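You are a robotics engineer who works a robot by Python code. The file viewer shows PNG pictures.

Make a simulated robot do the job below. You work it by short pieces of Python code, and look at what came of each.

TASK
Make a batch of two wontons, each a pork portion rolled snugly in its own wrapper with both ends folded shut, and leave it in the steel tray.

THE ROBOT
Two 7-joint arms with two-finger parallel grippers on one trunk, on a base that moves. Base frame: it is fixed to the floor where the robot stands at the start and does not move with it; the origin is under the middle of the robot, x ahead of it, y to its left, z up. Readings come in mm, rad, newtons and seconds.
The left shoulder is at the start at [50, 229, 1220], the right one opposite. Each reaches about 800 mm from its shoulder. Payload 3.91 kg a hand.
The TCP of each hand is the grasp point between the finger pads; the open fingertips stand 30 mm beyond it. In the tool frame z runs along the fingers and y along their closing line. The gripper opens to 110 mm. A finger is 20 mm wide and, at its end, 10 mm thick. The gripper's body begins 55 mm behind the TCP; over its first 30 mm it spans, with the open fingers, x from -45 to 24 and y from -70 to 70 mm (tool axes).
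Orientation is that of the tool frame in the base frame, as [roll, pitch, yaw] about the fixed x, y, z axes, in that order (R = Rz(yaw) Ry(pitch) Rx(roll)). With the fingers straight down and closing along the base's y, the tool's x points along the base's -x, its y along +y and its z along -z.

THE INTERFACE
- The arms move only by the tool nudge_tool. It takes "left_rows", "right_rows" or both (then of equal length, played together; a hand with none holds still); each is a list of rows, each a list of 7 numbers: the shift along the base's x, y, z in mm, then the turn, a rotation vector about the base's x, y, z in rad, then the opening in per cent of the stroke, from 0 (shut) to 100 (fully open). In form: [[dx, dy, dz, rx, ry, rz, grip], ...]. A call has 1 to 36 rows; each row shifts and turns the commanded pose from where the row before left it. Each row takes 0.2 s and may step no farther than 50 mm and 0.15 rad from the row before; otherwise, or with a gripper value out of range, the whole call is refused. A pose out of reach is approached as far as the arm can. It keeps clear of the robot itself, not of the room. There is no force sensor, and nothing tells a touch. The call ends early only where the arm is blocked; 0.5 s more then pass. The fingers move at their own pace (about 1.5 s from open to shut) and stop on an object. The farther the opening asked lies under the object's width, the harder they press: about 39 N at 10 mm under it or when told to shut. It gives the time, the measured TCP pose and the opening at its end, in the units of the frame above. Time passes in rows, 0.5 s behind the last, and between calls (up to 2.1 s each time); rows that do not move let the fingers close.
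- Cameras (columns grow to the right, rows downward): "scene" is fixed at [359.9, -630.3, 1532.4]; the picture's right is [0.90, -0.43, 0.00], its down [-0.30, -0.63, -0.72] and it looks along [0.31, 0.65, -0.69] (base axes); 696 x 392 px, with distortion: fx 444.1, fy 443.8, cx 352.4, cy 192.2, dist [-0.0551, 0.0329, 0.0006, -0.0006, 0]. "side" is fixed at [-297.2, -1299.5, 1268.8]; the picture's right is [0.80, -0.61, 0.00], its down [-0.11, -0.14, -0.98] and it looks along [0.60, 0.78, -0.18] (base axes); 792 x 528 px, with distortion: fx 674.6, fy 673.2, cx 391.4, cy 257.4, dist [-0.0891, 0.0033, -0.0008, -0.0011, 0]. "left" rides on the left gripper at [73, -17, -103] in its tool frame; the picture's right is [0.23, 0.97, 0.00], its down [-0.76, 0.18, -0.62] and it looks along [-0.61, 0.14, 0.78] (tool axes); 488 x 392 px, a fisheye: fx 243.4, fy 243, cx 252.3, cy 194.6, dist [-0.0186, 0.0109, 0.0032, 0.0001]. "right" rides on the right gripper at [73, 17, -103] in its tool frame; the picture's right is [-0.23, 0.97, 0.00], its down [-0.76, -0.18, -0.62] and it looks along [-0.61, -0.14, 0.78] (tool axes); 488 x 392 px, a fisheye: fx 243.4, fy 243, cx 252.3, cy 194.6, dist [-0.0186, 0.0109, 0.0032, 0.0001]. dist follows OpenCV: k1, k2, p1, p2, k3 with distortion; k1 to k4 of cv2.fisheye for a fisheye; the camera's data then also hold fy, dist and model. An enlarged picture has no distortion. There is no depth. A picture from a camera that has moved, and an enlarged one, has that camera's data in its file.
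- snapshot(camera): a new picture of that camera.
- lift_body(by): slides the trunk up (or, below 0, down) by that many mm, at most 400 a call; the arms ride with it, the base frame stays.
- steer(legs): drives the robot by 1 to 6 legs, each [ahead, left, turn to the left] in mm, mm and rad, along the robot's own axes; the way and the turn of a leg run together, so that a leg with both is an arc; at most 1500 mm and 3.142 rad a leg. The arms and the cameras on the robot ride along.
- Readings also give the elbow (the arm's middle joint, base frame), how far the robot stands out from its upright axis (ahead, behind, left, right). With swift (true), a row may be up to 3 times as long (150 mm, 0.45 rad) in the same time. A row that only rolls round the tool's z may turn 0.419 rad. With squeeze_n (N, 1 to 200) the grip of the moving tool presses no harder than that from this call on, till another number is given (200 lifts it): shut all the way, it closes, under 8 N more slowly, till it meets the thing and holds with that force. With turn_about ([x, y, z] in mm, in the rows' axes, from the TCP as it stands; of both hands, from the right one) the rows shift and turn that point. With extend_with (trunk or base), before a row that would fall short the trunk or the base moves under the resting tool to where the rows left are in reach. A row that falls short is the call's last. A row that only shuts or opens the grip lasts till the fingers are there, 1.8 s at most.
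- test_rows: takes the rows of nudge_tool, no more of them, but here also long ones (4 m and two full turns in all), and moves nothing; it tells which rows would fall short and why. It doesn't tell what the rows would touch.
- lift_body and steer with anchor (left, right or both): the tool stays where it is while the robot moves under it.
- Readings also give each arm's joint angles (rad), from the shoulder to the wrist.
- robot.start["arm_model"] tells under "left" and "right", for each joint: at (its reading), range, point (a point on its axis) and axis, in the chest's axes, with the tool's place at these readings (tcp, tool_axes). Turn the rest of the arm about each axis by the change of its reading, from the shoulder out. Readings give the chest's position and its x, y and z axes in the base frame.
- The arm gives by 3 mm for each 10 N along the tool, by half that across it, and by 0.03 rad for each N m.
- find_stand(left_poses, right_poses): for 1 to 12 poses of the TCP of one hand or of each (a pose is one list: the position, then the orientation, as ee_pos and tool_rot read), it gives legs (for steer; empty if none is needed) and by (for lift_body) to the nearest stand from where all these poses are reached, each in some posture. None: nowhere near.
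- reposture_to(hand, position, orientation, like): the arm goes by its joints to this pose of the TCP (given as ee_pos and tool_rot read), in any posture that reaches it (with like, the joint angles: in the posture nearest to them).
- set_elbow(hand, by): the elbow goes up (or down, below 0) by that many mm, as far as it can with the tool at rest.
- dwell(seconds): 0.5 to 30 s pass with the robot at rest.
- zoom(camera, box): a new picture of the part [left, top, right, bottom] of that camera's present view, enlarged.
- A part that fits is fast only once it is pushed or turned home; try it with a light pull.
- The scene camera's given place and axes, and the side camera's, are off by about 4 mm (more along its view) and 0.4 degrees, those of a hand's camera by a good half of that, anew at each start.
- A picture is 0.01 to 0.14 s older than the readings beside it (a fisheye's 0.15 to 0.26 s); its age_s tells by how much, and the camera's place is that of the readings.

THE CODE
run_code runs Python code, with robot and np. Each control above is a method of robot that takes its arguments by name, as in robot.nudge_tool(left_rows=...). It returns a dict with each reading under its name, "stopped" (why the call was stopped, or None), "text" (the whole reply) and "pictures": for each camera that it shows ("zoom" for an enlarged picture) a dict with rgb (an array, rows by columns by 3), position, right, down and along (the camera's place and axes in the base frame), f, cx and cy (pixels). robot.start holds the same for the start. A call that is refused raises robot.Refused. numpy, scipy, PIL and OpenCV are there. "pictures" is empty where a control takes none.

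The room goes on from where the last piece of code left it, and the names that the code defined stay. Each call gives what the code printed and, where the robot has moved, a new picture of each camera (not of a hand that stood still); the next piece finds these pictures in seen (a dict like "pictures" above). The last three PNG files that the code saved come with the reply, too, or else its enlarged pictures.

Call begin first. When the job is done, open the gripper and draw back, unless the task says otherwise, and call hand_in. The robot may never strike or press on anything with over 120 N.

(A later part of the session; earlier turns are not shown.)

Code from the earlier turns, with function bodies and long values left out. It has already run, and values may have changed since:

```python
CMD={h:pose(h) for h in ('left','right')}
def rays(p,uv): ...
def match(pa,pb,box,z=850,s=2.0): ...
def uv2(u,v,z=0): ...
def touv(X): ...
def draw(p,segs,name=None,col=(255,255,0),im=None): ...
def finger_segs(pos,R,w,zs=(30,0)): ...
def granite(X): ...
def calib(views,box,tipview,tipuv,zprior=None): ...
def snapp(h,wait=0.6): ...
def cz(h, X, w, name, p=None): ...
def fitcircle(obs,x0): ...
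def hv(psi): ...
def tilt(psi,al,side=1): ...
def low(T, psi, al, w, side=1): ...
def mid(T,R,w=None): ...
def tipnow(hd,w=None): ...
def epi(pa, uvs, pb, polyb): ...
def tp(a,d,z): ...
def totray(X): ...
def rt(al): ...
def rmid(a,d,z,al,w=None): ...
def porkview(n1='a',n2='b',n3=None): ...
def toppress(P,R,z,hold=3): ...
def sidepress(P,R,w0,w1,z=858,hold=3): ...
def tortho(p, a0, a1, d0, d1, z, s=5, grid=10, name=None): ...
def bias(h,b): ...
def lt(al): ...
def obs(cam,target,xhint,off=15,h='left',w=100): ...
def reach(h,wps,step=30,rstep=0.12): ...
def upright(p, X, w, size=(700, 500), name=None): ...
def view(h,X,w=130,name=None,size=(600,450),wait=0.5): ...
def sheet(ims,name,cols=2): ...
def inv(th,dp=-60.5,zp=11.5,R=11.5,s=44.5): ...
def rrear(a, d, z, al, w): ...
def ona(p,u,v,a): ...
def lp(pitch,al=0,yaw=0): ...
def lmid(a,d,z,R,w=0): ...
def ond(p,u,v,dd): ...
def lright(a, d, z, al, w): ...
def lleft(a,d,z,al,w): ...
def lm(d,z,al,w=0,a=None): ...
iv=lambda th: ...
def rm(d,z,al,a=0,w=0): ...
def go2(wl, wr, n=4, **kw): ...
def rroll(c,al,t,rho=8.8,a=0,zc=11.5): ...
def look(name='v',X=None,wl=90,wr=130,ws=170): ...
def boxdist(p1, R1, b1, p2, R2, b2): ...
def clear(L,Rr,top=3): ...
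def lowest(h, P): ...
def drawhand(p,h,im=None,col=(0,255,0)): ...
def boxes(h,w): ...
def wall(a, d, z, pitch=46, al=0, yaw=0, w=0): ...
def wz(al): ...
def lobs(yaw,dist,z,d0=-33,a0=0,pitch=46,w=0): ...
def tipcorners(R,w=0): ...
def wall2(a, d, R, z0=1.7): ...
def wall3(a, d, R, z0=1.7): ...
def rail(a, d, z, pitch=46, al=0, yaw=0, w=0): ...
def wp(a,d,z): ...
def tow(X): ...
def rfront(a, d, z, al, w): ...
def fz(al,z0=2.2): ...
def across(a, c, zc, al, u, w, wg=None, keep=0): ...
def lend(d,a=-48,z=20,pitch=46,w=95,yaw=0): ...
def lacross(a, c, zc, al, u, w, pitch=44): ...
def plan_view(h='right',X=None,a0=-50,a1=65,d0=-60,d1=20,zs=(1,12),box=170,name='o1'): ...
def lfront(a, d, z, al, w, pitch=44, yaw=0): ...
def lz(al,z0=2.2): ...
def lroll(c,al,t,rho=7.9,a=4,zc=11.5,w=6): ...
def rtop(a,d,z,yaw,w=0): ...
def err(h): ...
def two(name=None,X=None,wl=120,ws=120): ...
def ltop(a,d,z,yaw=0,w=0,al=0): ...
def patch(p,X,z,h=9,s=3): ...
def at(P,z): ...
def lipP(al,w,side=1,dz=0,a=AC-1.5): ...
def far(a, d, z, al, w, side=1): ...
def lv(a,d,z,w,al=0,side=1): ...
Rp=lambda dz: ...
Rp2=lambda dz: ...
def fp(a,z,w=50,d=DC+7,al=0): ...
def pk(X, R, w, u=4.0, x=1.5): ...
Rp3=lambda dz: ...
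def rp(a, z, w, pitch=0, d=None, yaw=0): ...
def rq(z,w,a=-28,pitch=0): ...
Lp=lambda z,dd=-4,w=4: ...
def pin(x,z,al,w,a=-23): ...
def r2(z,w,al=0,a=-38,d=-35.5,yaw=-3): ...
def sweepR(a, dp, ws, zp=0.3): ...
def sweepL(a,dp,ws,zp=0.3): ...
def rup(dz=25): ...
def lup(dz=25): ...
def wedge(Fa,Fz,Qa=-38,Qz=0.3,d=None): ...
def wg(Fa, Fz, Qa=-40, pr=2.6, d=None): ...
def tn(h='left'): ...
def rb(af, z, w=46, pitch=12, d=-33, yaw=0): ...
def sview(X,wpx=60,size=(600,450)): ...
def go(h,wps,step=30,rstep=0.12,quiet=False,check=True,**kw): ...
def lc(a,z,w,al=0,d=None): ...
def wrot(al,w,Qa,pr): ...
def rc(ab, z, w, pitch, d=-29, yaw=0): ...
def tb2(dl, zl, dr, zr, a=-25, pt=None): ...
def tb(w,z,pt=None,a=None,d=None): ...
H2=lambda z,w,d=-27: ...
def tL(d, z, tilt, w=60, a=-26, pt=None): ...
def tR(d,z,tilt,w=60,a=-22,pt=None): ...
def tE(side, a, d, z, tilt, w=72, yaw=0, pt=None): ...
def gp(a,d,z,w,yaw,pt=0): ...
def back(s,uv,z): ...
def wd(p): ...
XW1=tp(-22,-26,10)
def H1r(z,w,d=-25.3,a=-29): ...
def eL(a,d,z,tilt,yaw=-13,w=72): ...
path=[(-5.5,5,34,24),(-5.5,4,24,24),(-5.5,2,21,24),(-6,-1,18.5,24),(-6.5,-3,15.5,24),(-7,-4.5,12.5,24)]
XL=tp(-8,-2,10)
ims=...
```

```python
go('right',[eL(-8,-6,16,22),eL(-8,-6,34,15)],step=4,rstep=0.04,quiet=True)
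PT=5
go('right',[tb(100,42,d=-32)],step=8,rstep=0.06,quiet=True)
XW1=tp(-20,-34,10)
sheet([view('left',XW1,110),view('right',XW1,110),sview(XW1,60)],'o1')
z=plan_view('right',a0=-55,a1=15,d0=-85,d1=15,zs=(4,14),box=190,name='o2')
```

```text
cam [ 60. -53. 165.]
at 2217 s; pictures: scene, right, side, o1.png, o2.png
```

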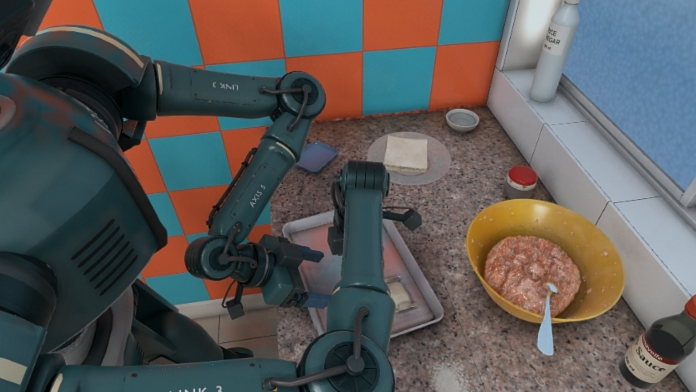

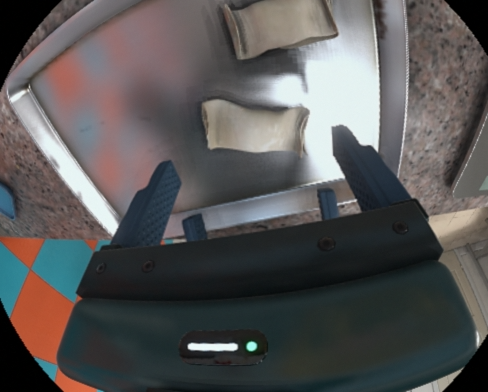

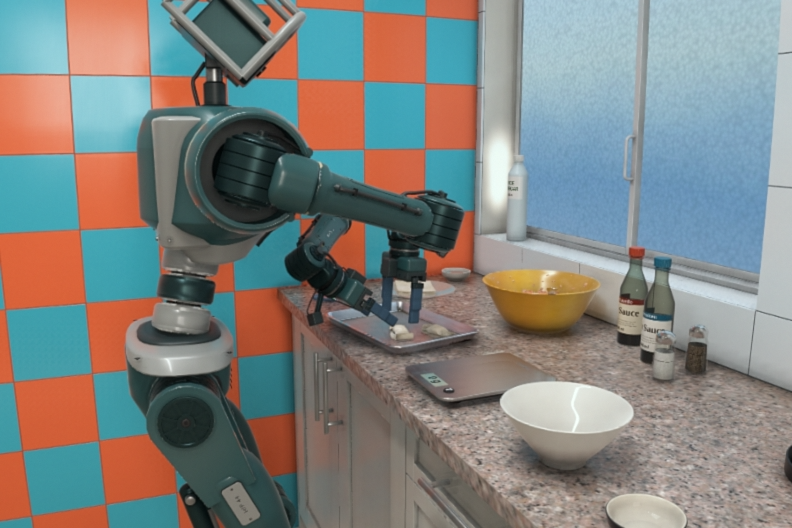

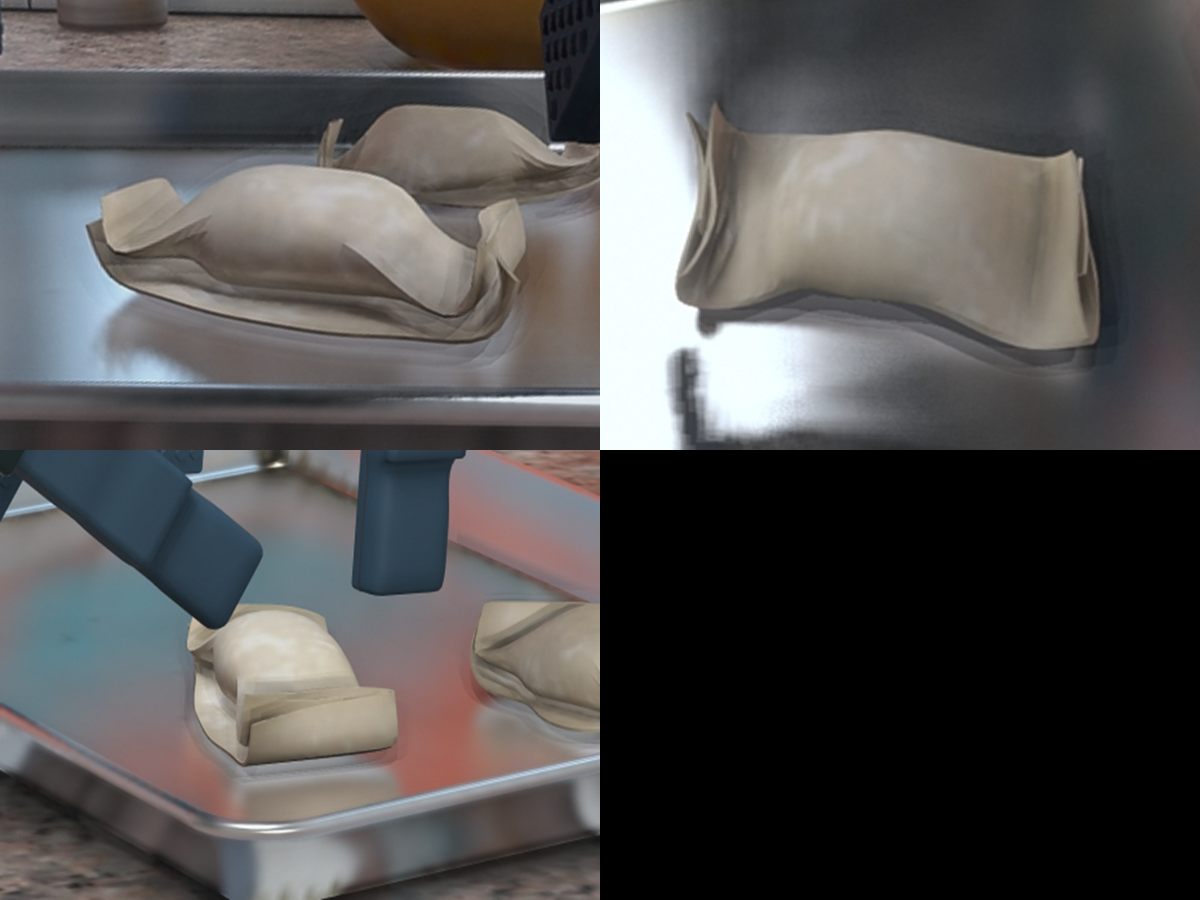

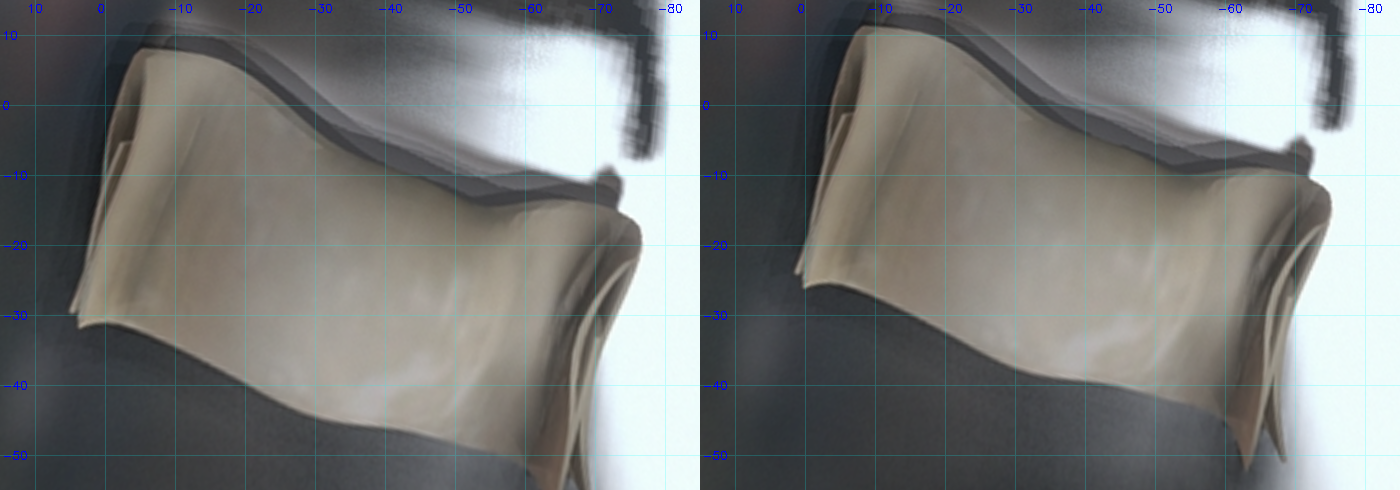

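```python
go('left',[rail(-85,-25,42,52,0,0,90)],step=15,quiet=True)
print(clear((CMD['left'][0],CMD['left'][1],90),gp(-19,-36,3.5,88,-17),2))
go('right',[gp(-19,-36,32,88,-17),gp(-19,-36,4,88,-17)],step=8,rstep=0.06,quiet=True); tn('right')
go('right',[gp(-19,-36,4,74,-17)],quiet=True)
go('right',[gp(-19,-36,4,68,-17)],quiet=True)
go('right',[gp(-19,-36,4,63.5,-17)],quiet=True); tn('right')
i0=view('right',XW1,110)
go('right',[gp(-20,-26,4.5,None,2)],step=2,rstep=0.03,quiet=True); tn('right')
XW1=tp(-20,-26,10)
sheet([i0,view('right',XW1,110),view('left',XW1,110),sview(XW1,60)],'o1')
```

```text
[(30.2, 'tipB', 'fA'), (34.2, 'fB', 'body')]
[[-7.6, 8.2, 2.3], [-34.0, -76.0, 2.3]]
[[-11.4, -3.7, 2.2], [-30.4, -64.2, 2.2]]
[[-21.9, 6.5, 3.1], [-20.3, -56.9, 2.9]]
at 2230 s; pictures: scene, right, left, side, o1.png
```

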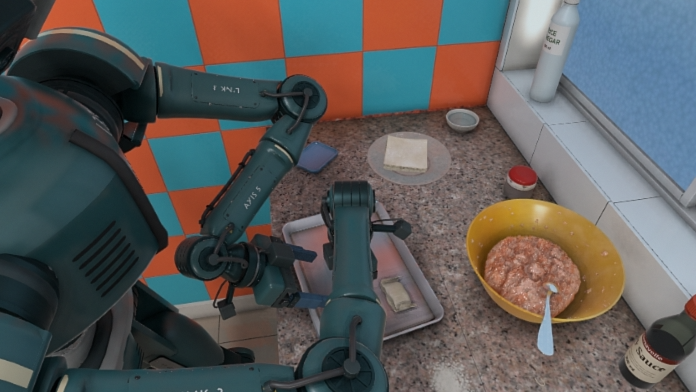

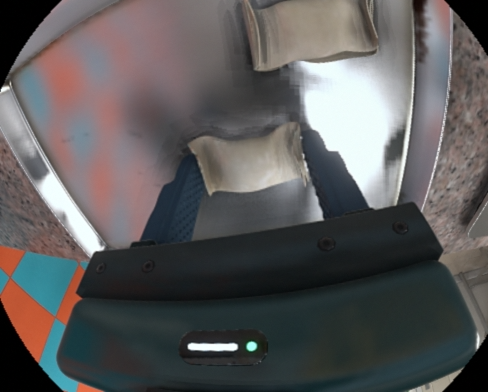

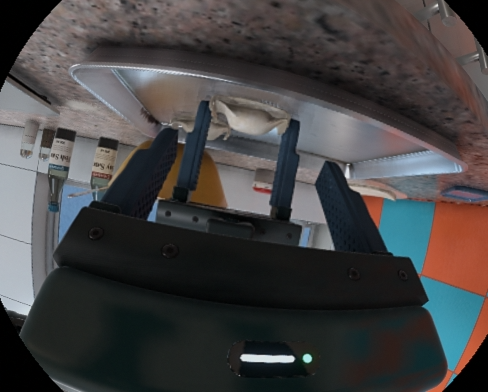

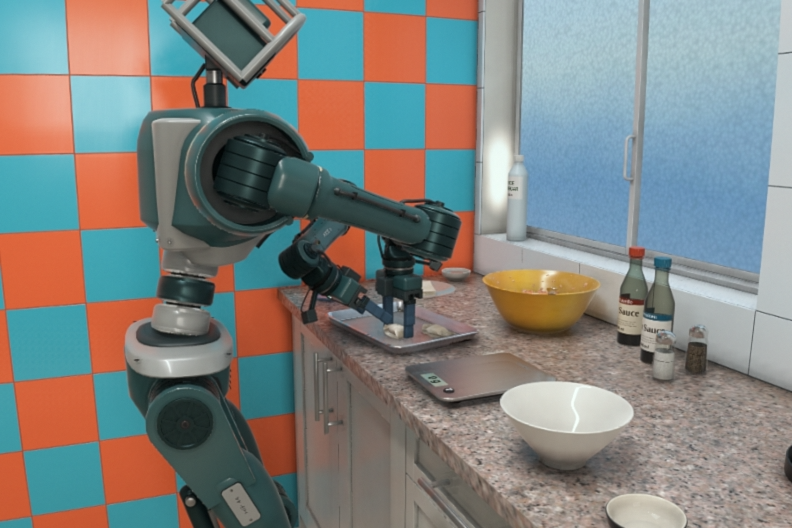

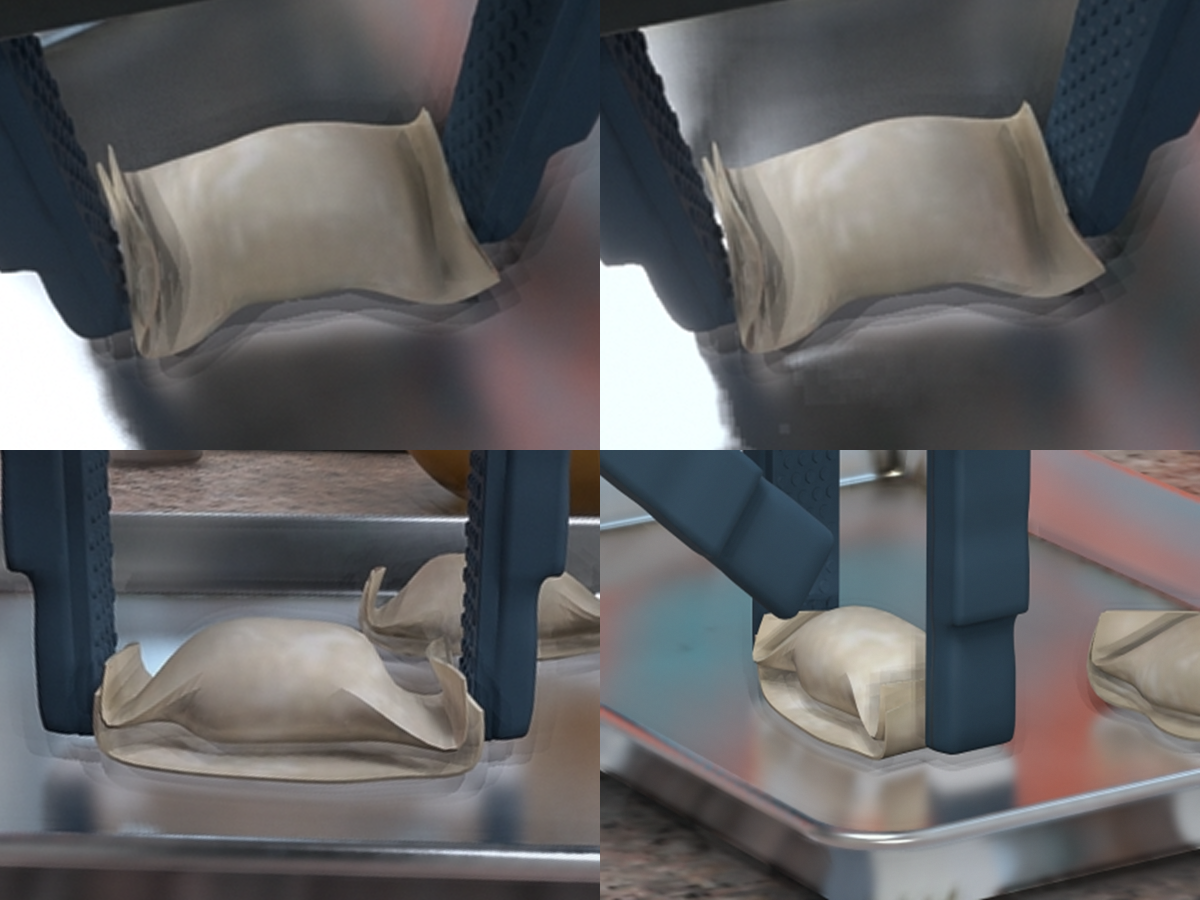

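```python
A2,D2,YW,PT=-19.5,-25.5,2,0
go('right',[gp(-20,-26,5,None,2,7)],step=2,rstep=0.03,quiet=True); tn('right')
Lh=rail(-29,-26.5,18.3,54,0,0,2)
Rn=(CMD['right'][0],CMD['right'][1],63.5)
print(clear(Lh,Rn,2),clear(rail(-29,-26.5,29,54,0,0,2),Rn,2),clear(rail(-85,-25,42,52,0,0,90),Rn,1))
go('left',[rail(-85,-26,42,53,0,0,2)],step=10,quiet=True)
go('left',[rail(-60,-26.5,33,54,0,0,2),rail(-29,-26.5,28,54,0,0,2)],step=10,quiet=True)
go('left',[Lh],step=2,quiet=True); tn('left')
ims=[view('right',XW1,110),view('left',XW1,110)]
go('right',[gp(-20,-26,9,58,2,7)],step=1.5,quiet=True); tn('right')
ims+=[view('right',XW1,110),view('left',XW1,110)]
sheet(ims,'o1')
```

```text
[[-21.6, 8.1, 3.2], [-20.1, -55.3, 2.9]]
[(14.2, 'box', 'box'), (15.5, 'fA', 'fB')] [(15.5, 'box', 'box'), (15.5, 'fA', 'fB')] [(41.7, 'fA', 'box')]
[[-18.8, -24.3, 26.9], [-18.8, -24.3, 26.9]]
[[-22.6, 3.1, 6.8], [-21.2, -52.7, 6.6]]
at 2239 s; pictures: scene, right, left, side, o1.png
```

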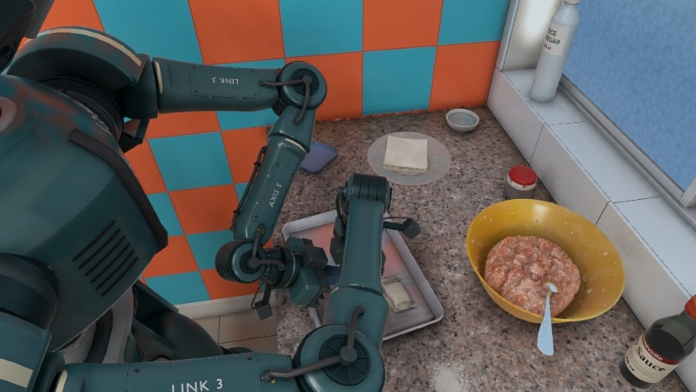

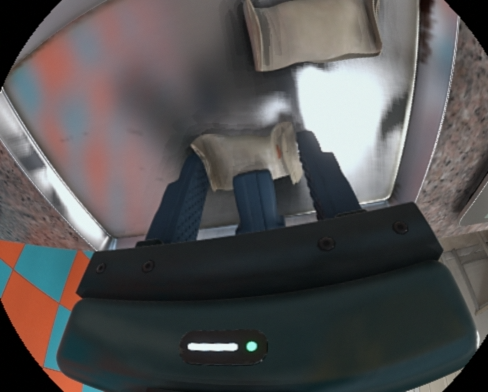

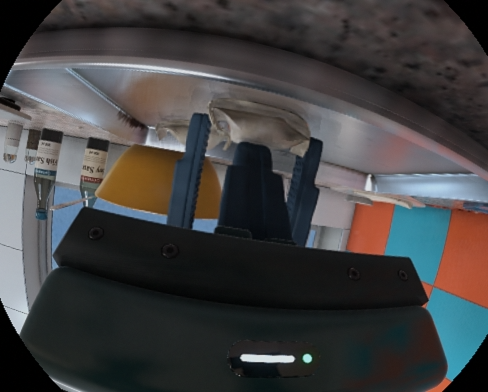

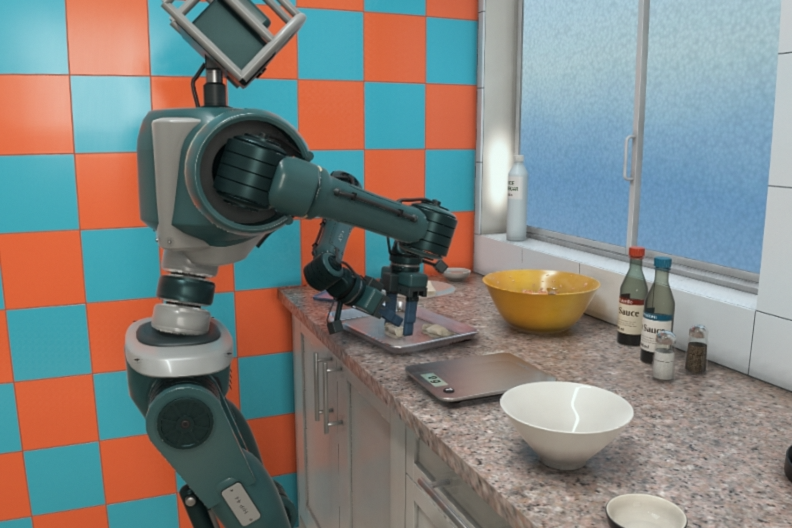

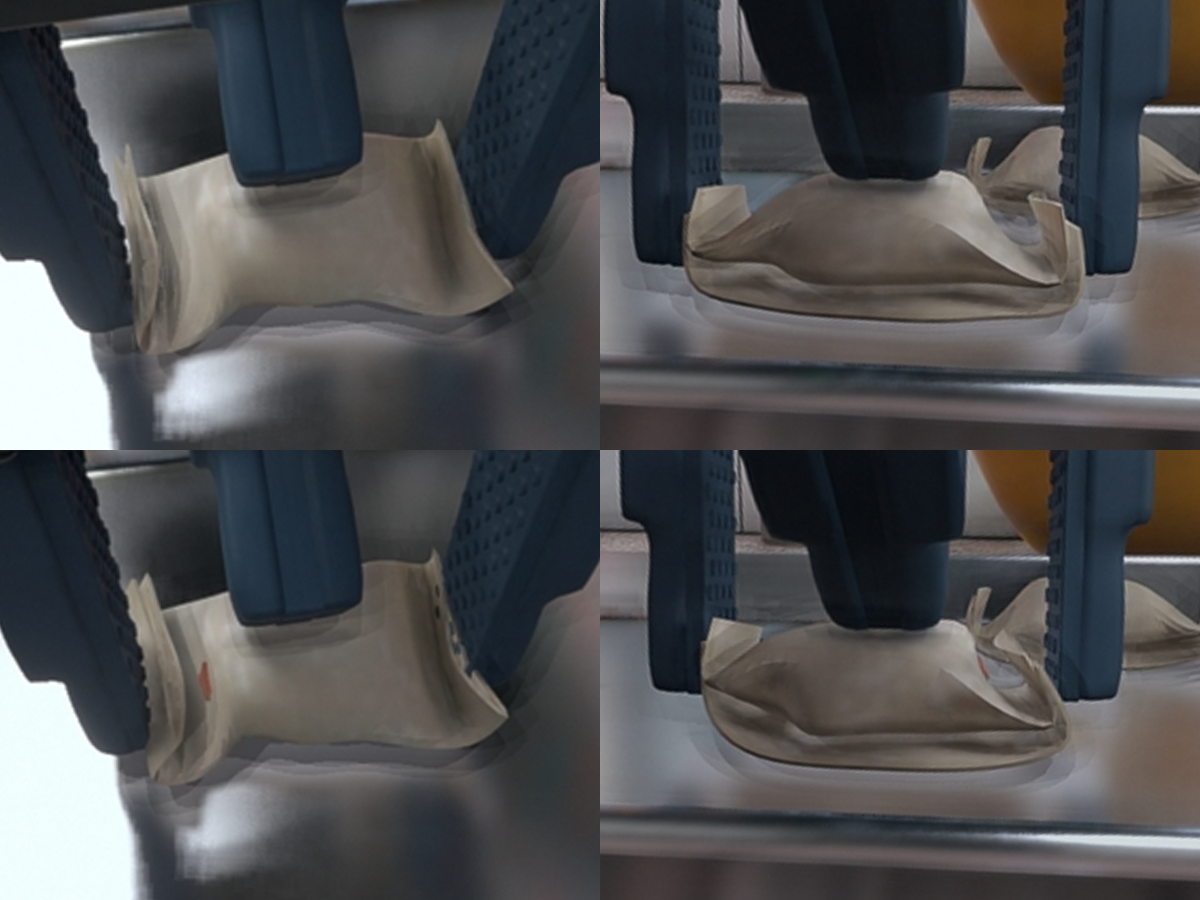

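```python
go('right',[gp(-20,-30.5,9,None,2,7)],step=1.5,quiet=True); tn('right')
ims=[view('right',XW1,110),view('left',XW1,110)]
go('right',[gp(-20,-33,8,None,2,7)],step=1.5,quiet=True); tn('right')
ims+=[view('right',XW1,110),view('left',XW1,110)]
sheet(ims,'o1')
```

```text
[[-21.4, 1.3, 7.8], [-20.0, -56.4, 7.6]]
[[-23.1, -2.9, 5.8], [-21.6, -60.6, 5.6]]
at 2242 s; pictures: scene, right, side, o1.png
```

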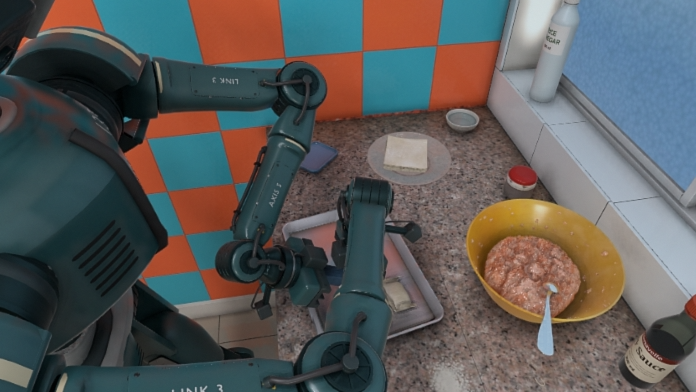

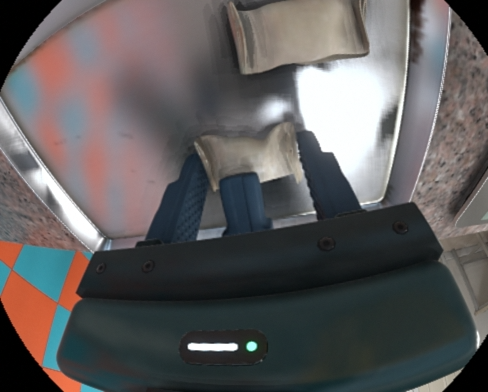

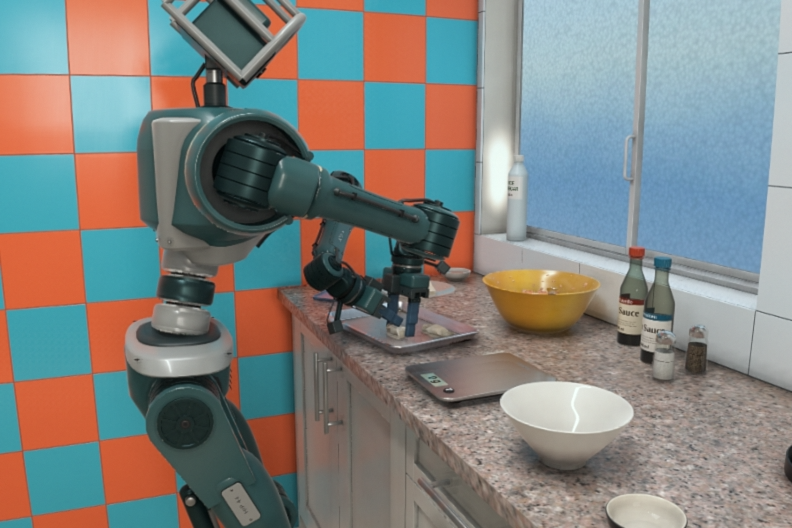

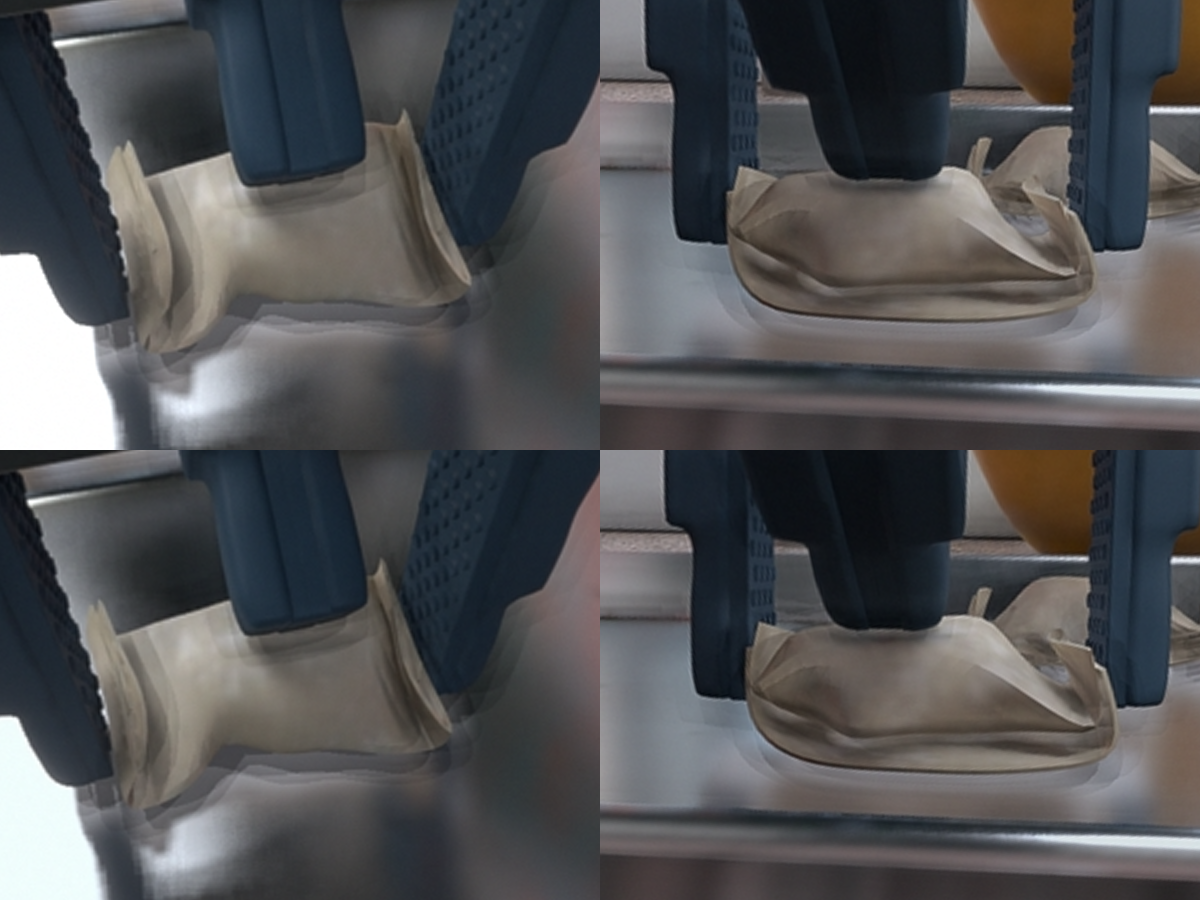

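```python
go('right',[gp(-20,-32,8,86,2,7)],quiet=True)
go('right',[gp(-18,-30,46,96,0,7)],step=8,quiet=True)
go('left',[rail(-30,-26.5,30,54,0,0,2)],step=3,quiet=True)
go('left',[rail(-80,-22,40,52,0,0,2),rail(-80,-22,40,52,0,0,108)],step=15,quiet=True)
XW1=tp(-20,-30,10)
sheet([view('left',XW1,110),view('right',XW1,110),sview(XW1,60)],'o1')
z=plan_view('right',a0=-55,a1=15,d0=-85,d1=15,zs=(4,14),box=190,name='o2')
```

```text
cam [ 65. -48. 167.]
at 2249 s; pictures: scene, right, left, side, o1.png, o2.png
```

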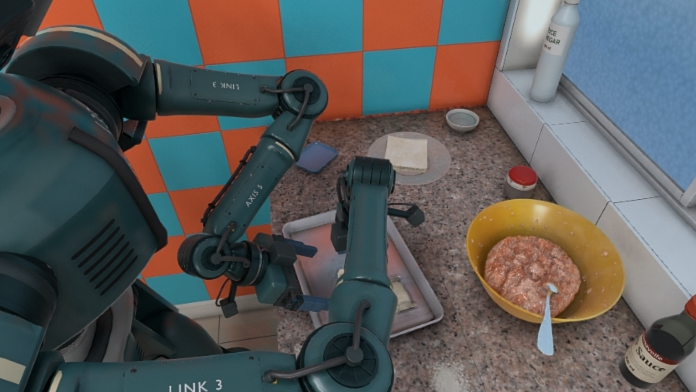

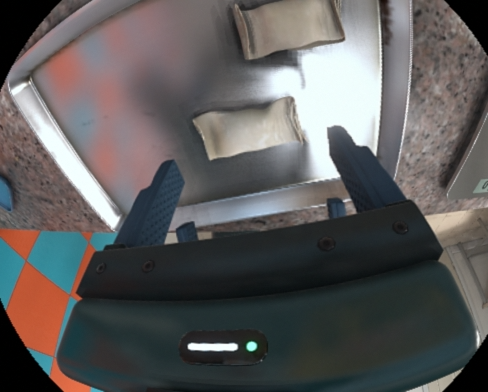

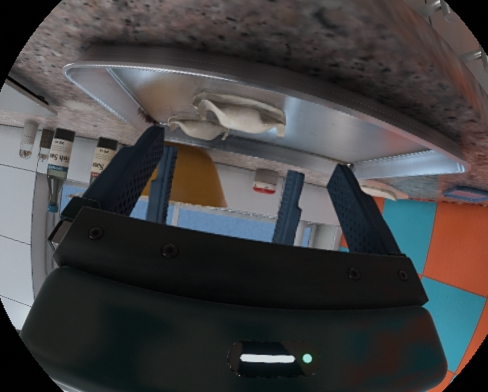

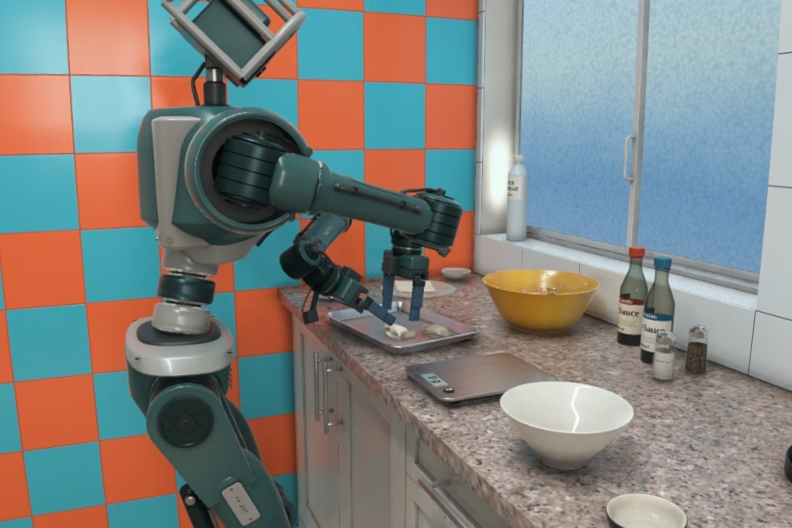

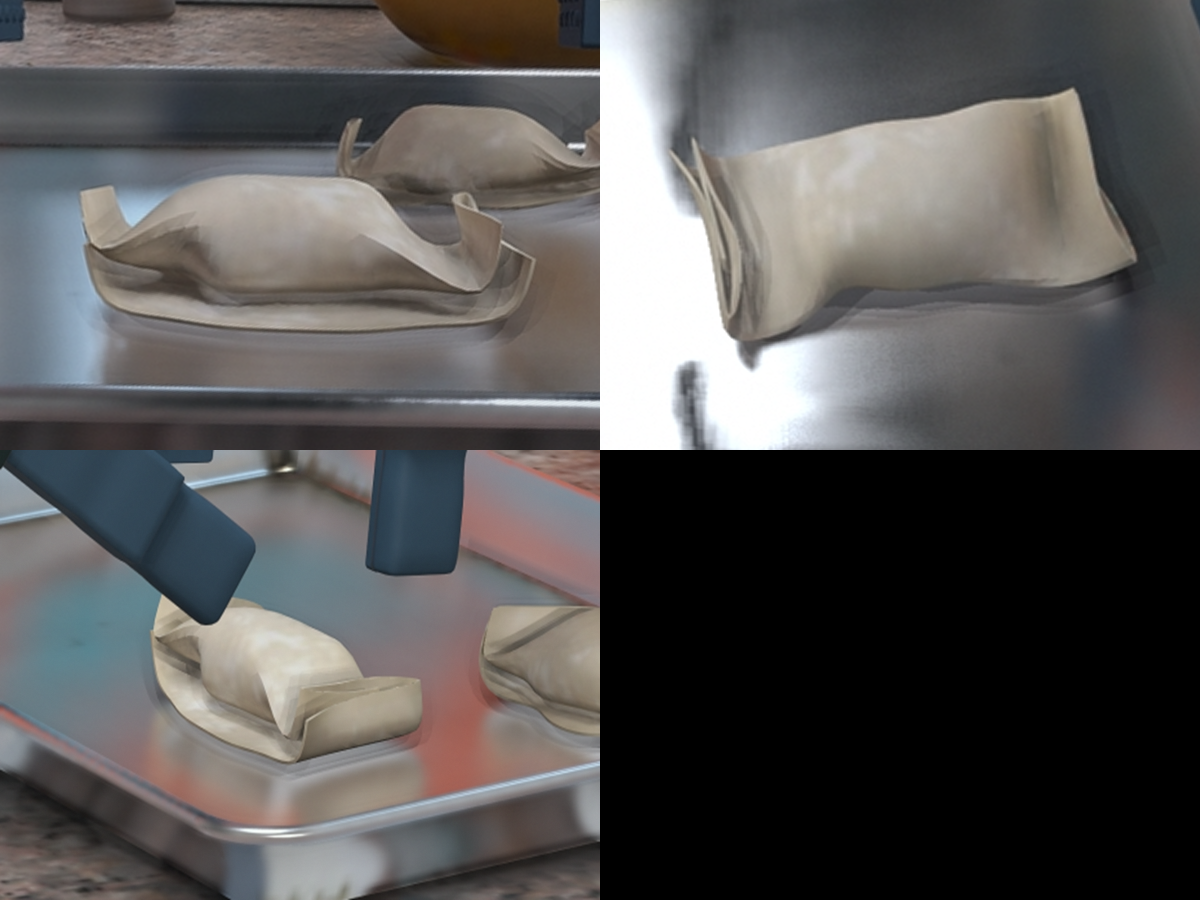

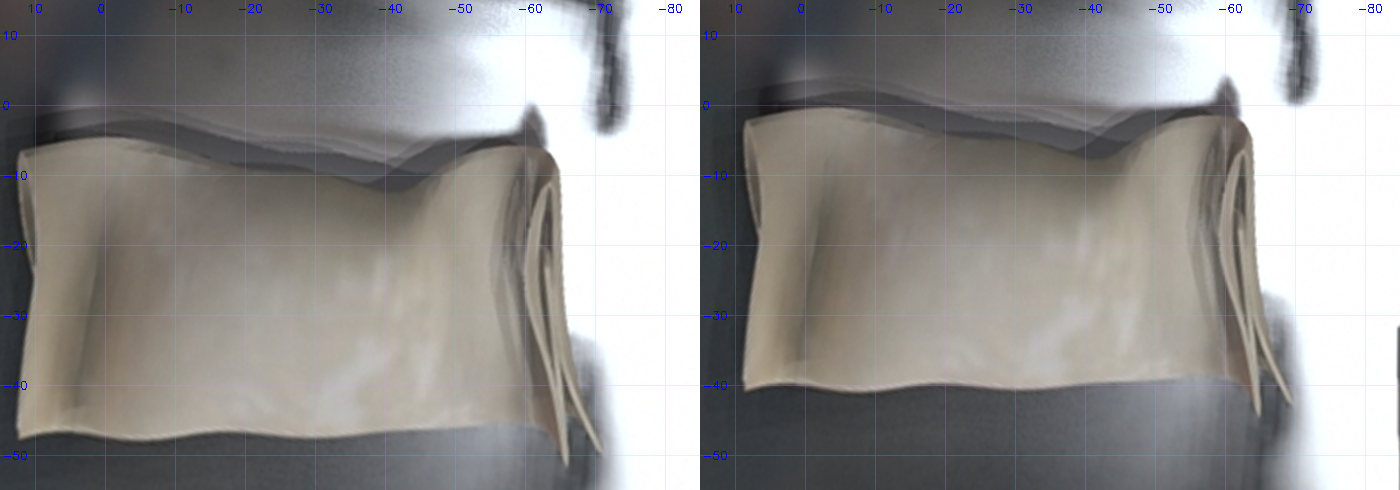

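```python
PT=12
def eL(a,d,z,tilt,yaw=0,w=38): return tE(1,a+2.5,d-2,z+2,tilt,w,yaw)
Ls=rail(-22.5,-13.5,3.5,54,0,0,108)
print(lowest('left',Ls))
path=[(-21,16,34,20),(-21,14,11,20),(-21,3,12,20),(-21,0,17,25),(-21,-4.5,15,25),(-21,-5,11,23),(-21,-4.5,8,18)]
for P in path: print(P,clear(Ls,eL(*P),2))
print(reach('right',[eL(*P) for P in path],10,0.06))
```

```text
[('tipA', [-22.5, 40.5, 3.5]), ('tipB', [-22.5, -77.5, 3.5]), ('fA', [-39.6, 40.5, 14.0]), ('fB', [-39.6, -82.5, 14.0]), ('body', [-100.4, -66.5, 40.9]), ('box', [-72.4, -31.5, 81.2]), ('back', [-148.4, -55.5, 54.8]), ('cam', [-174.5, -46.5, 12.0])]
(-21, 16, 34, 20) [(17.0, 'fA', 'fB'), (17.9, 'fA', 'tipB')]
(-21, 14, 11, 20) [(7.7, 'fA', 'fB'), (8.3, 'tipA', 'fB')]
(-21, 3, 12, 20) [(18.3, 'fA', 'fB'), (18.5, 'box', 'box')]
(-21, 0, 17, 25) [(20.2, 'fA', 'fB'), (20.6, 'fB', 'tipA')]
(-21, -4.5, 15, 25) [(16.1, 'fB', 'tipA'), (16.1, 'tipB', 'tipA')]
(-21, -5, 11, 23) [(14.9, 'fB', 'tipA'), (14.9, 'tipB', 'tipA')]
(-21, -4.5, 8, 18) [(13.9, 'tipB', 'tipA'), (14.0, 'box', 'box')]
(True, 'every row is in reach')
at 2249 s; pictures: scene, side
```

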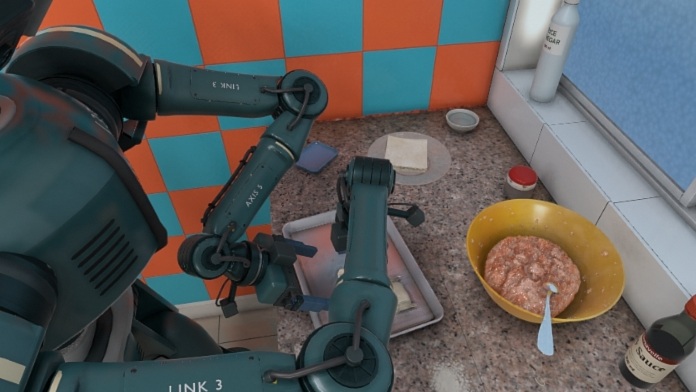

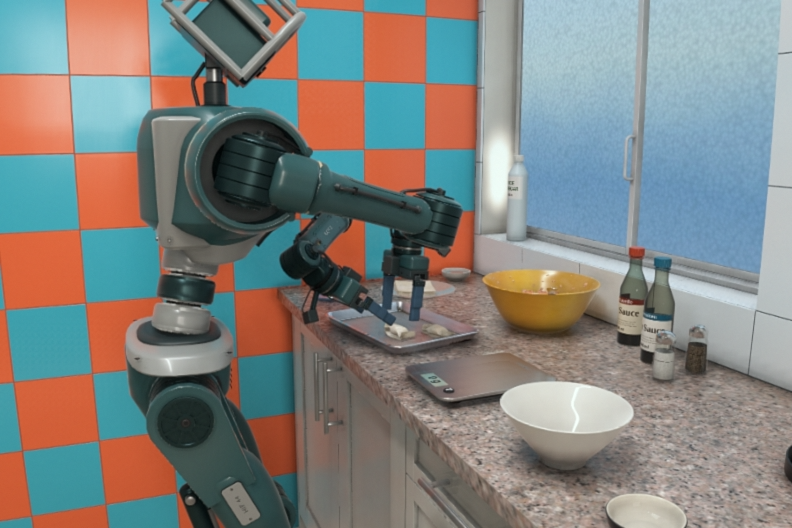

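```python
def eL(a,d,z,tilt,yaw=0,w=44): return tE(1,a+2.5,d-2,z+2,tilt,w,yaw)
Lo=(CMD['left'][0],CMD['left'][1],108)
print(clear(Lo,eL(-21,14,38,24),1),clear(rail(-22.5,-14.5,30,54,0,0,108),eL(-21,14,38,24),1),clear(Ls,eL(-21,13,9,24),1),clear(Ls,eL(-21,-4.5,8,18),1))
go('right',[eL(-21,12,38,24)],step=10,rstep=0.06,quiet=True); tn('right')
go('left',[rail(-60,-16,32,54,0,0,108),rail(-22.5,-16,24,54,0,0,108)],step=10,quiet=True)
go('left',[rail(-22.5,-16,4,54,0,0,108)],step=4,quiet=True); tn('left')
go('left',[rail(-22.5,-12.5,3.5,54,0,0,108)],step=2,quiet=True); tn('left')
go('right',[eL(-21,12.5,9.5,24)],step=5,quiet=True); tn('right')
sheet([view('right',XW1,110),view('left',XW1,110)],'o1')
```

```text
[(42.3, 'tipA', 'fB')] [(5.2, 'fA', 'fB')] [(6.2, 'fA', 'fB')] [(8.2, 'tipB', 'tipA')]
[[-20.2, 8.1, 37.0], [-17.2, -32.9, 52.9]]
[[-12.4, -67.7, 12.0], [-11.4, 40.2, 11.2]]
[[-13.7, -64.7, 12.4], [-13.0, 43.2, 11.5]]
Traceback (most recent call last):
  File "code386", line 8, in <module>
    go('right',[eL(-21,12.5,9.5,24)],step=5,quiet=True); tn('right')
    ~~^^^^^^^^^^^^^^^^^^^^^^^^^^^^^^^^^^^^^^^^^^^^^^^^^
  File "code277", line 6, in go
    if not ok: raise RuntimeError(t)
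               ^^^^^^^^^^^^^^^^^^^^^
RuntimeError: right hand would fall short: row 3, 5 (row 3: joint 2 at its end (1 is at the shoulder); short by 3.0 mm and 0.0 rad; the last pose is in reach with the trunk moved by -100.0 mm; with extend_with the robot looks for a place from which the rows are in reach)
at 2255 s; pictures: scene, right, left, side
```

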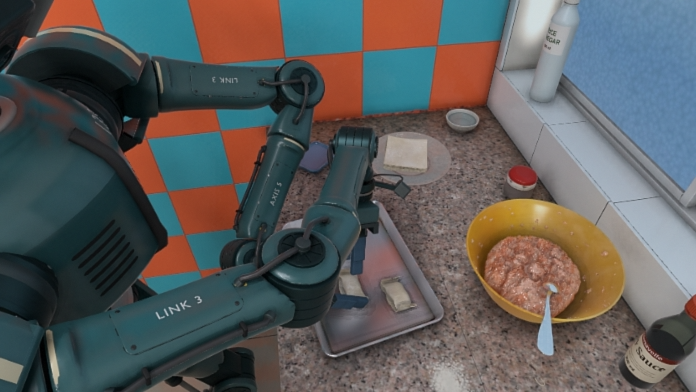

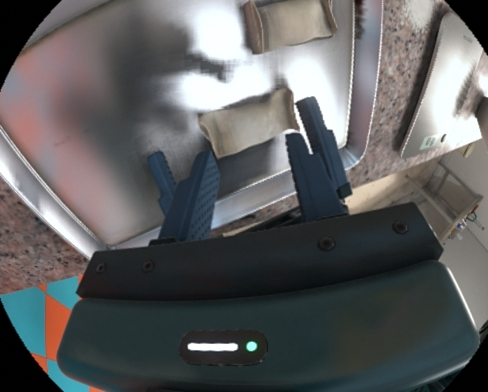

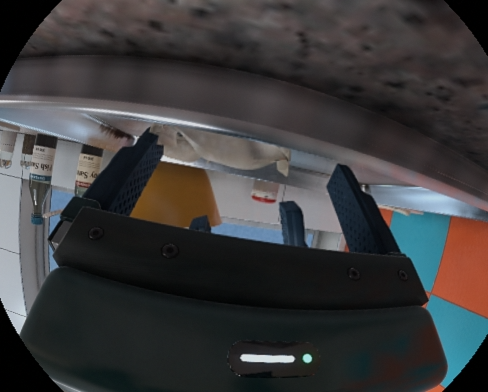

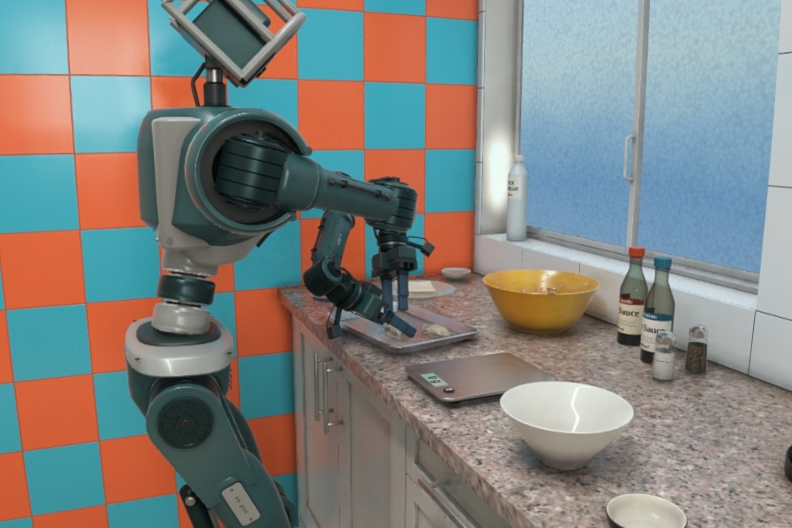

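```python
PT=9
Ls=rail(-22.5,-12.5,6,54,0,0,108)
go('left',[Ls],step=2,quiet=True); tn('left')
path=[(-21,12,34,19),(-21,12.5,10,19),(-21,4,10,20),(-21,0,17,23),(-21,-4.5,15,24),(-21,-5,11,23),(-21,-4.5,8,18)]
for P in path: print(P,clear(Ls,eL(*P),1))
print(reach('right',[eL(*P) for P in path],5,0.06))
```

```text
[[-13.3, -64.6, 13.2], [-12.6, 43.3, 12.3]]
(-21, 12, 34, 19) [(16.6, 'fA', 'fB')]
(-21, 12.5, 10, 19) [(9.1, 'fA', 'fB')]
(-21, 4, 10, 20) [(11.1, 'box', 'box')]
(-21, 0, 17, 23) [(13.4, 'fB', 'tipA')]
(-21, -4.5, 15, 24) [(9.8, 'fB', 'tipA')]
(-21, -5, 11, 23) [(8.4, 'fB', 'tipA')]
(-21, -4.5, 8, 18) [(7.2, 'tipB', 'tipA')]
(True, 'every row is in reach')
at 2256 s; pictures: scene, side
```

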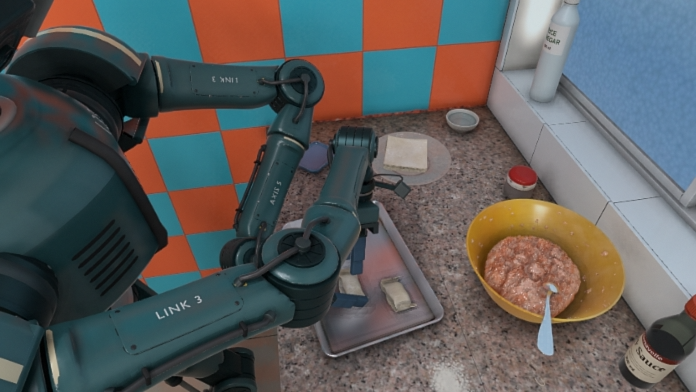

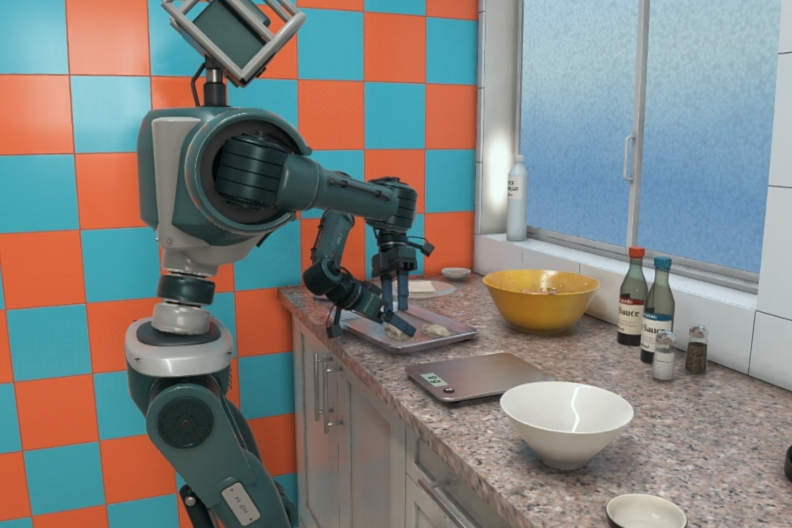

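```python
go('right',[eL(*path[0]),eL(*path[1])],step=5,rstep=0.05,quiet=True); tn('right')
XL=tp(-21,0,10)
ims=[view('right',XW1,110),view('left',XW1,110)]
for P in [(-21,5,10,20),(-21,2,12,21)]:
    go('right',[eL(*P)],step=1.5,rstep=0.04,quiet=True); tn('right')
    ims+=[view('right',XW1,110),view('left',XW1,110)]
sheet(ims,'o1')
```

```text
[[-19.9, 9.9, 10.1], [-18.3, -32.3, 22.4]]
[[-19.5, 2.4, 10.4], [-17.8, -39.6, 23.6]]
[[-20.8, -0.5, 11.7], [-19.3, -42.2, 25.5]]
at 2263 s; pictures: scene, right, side, o1.png
```

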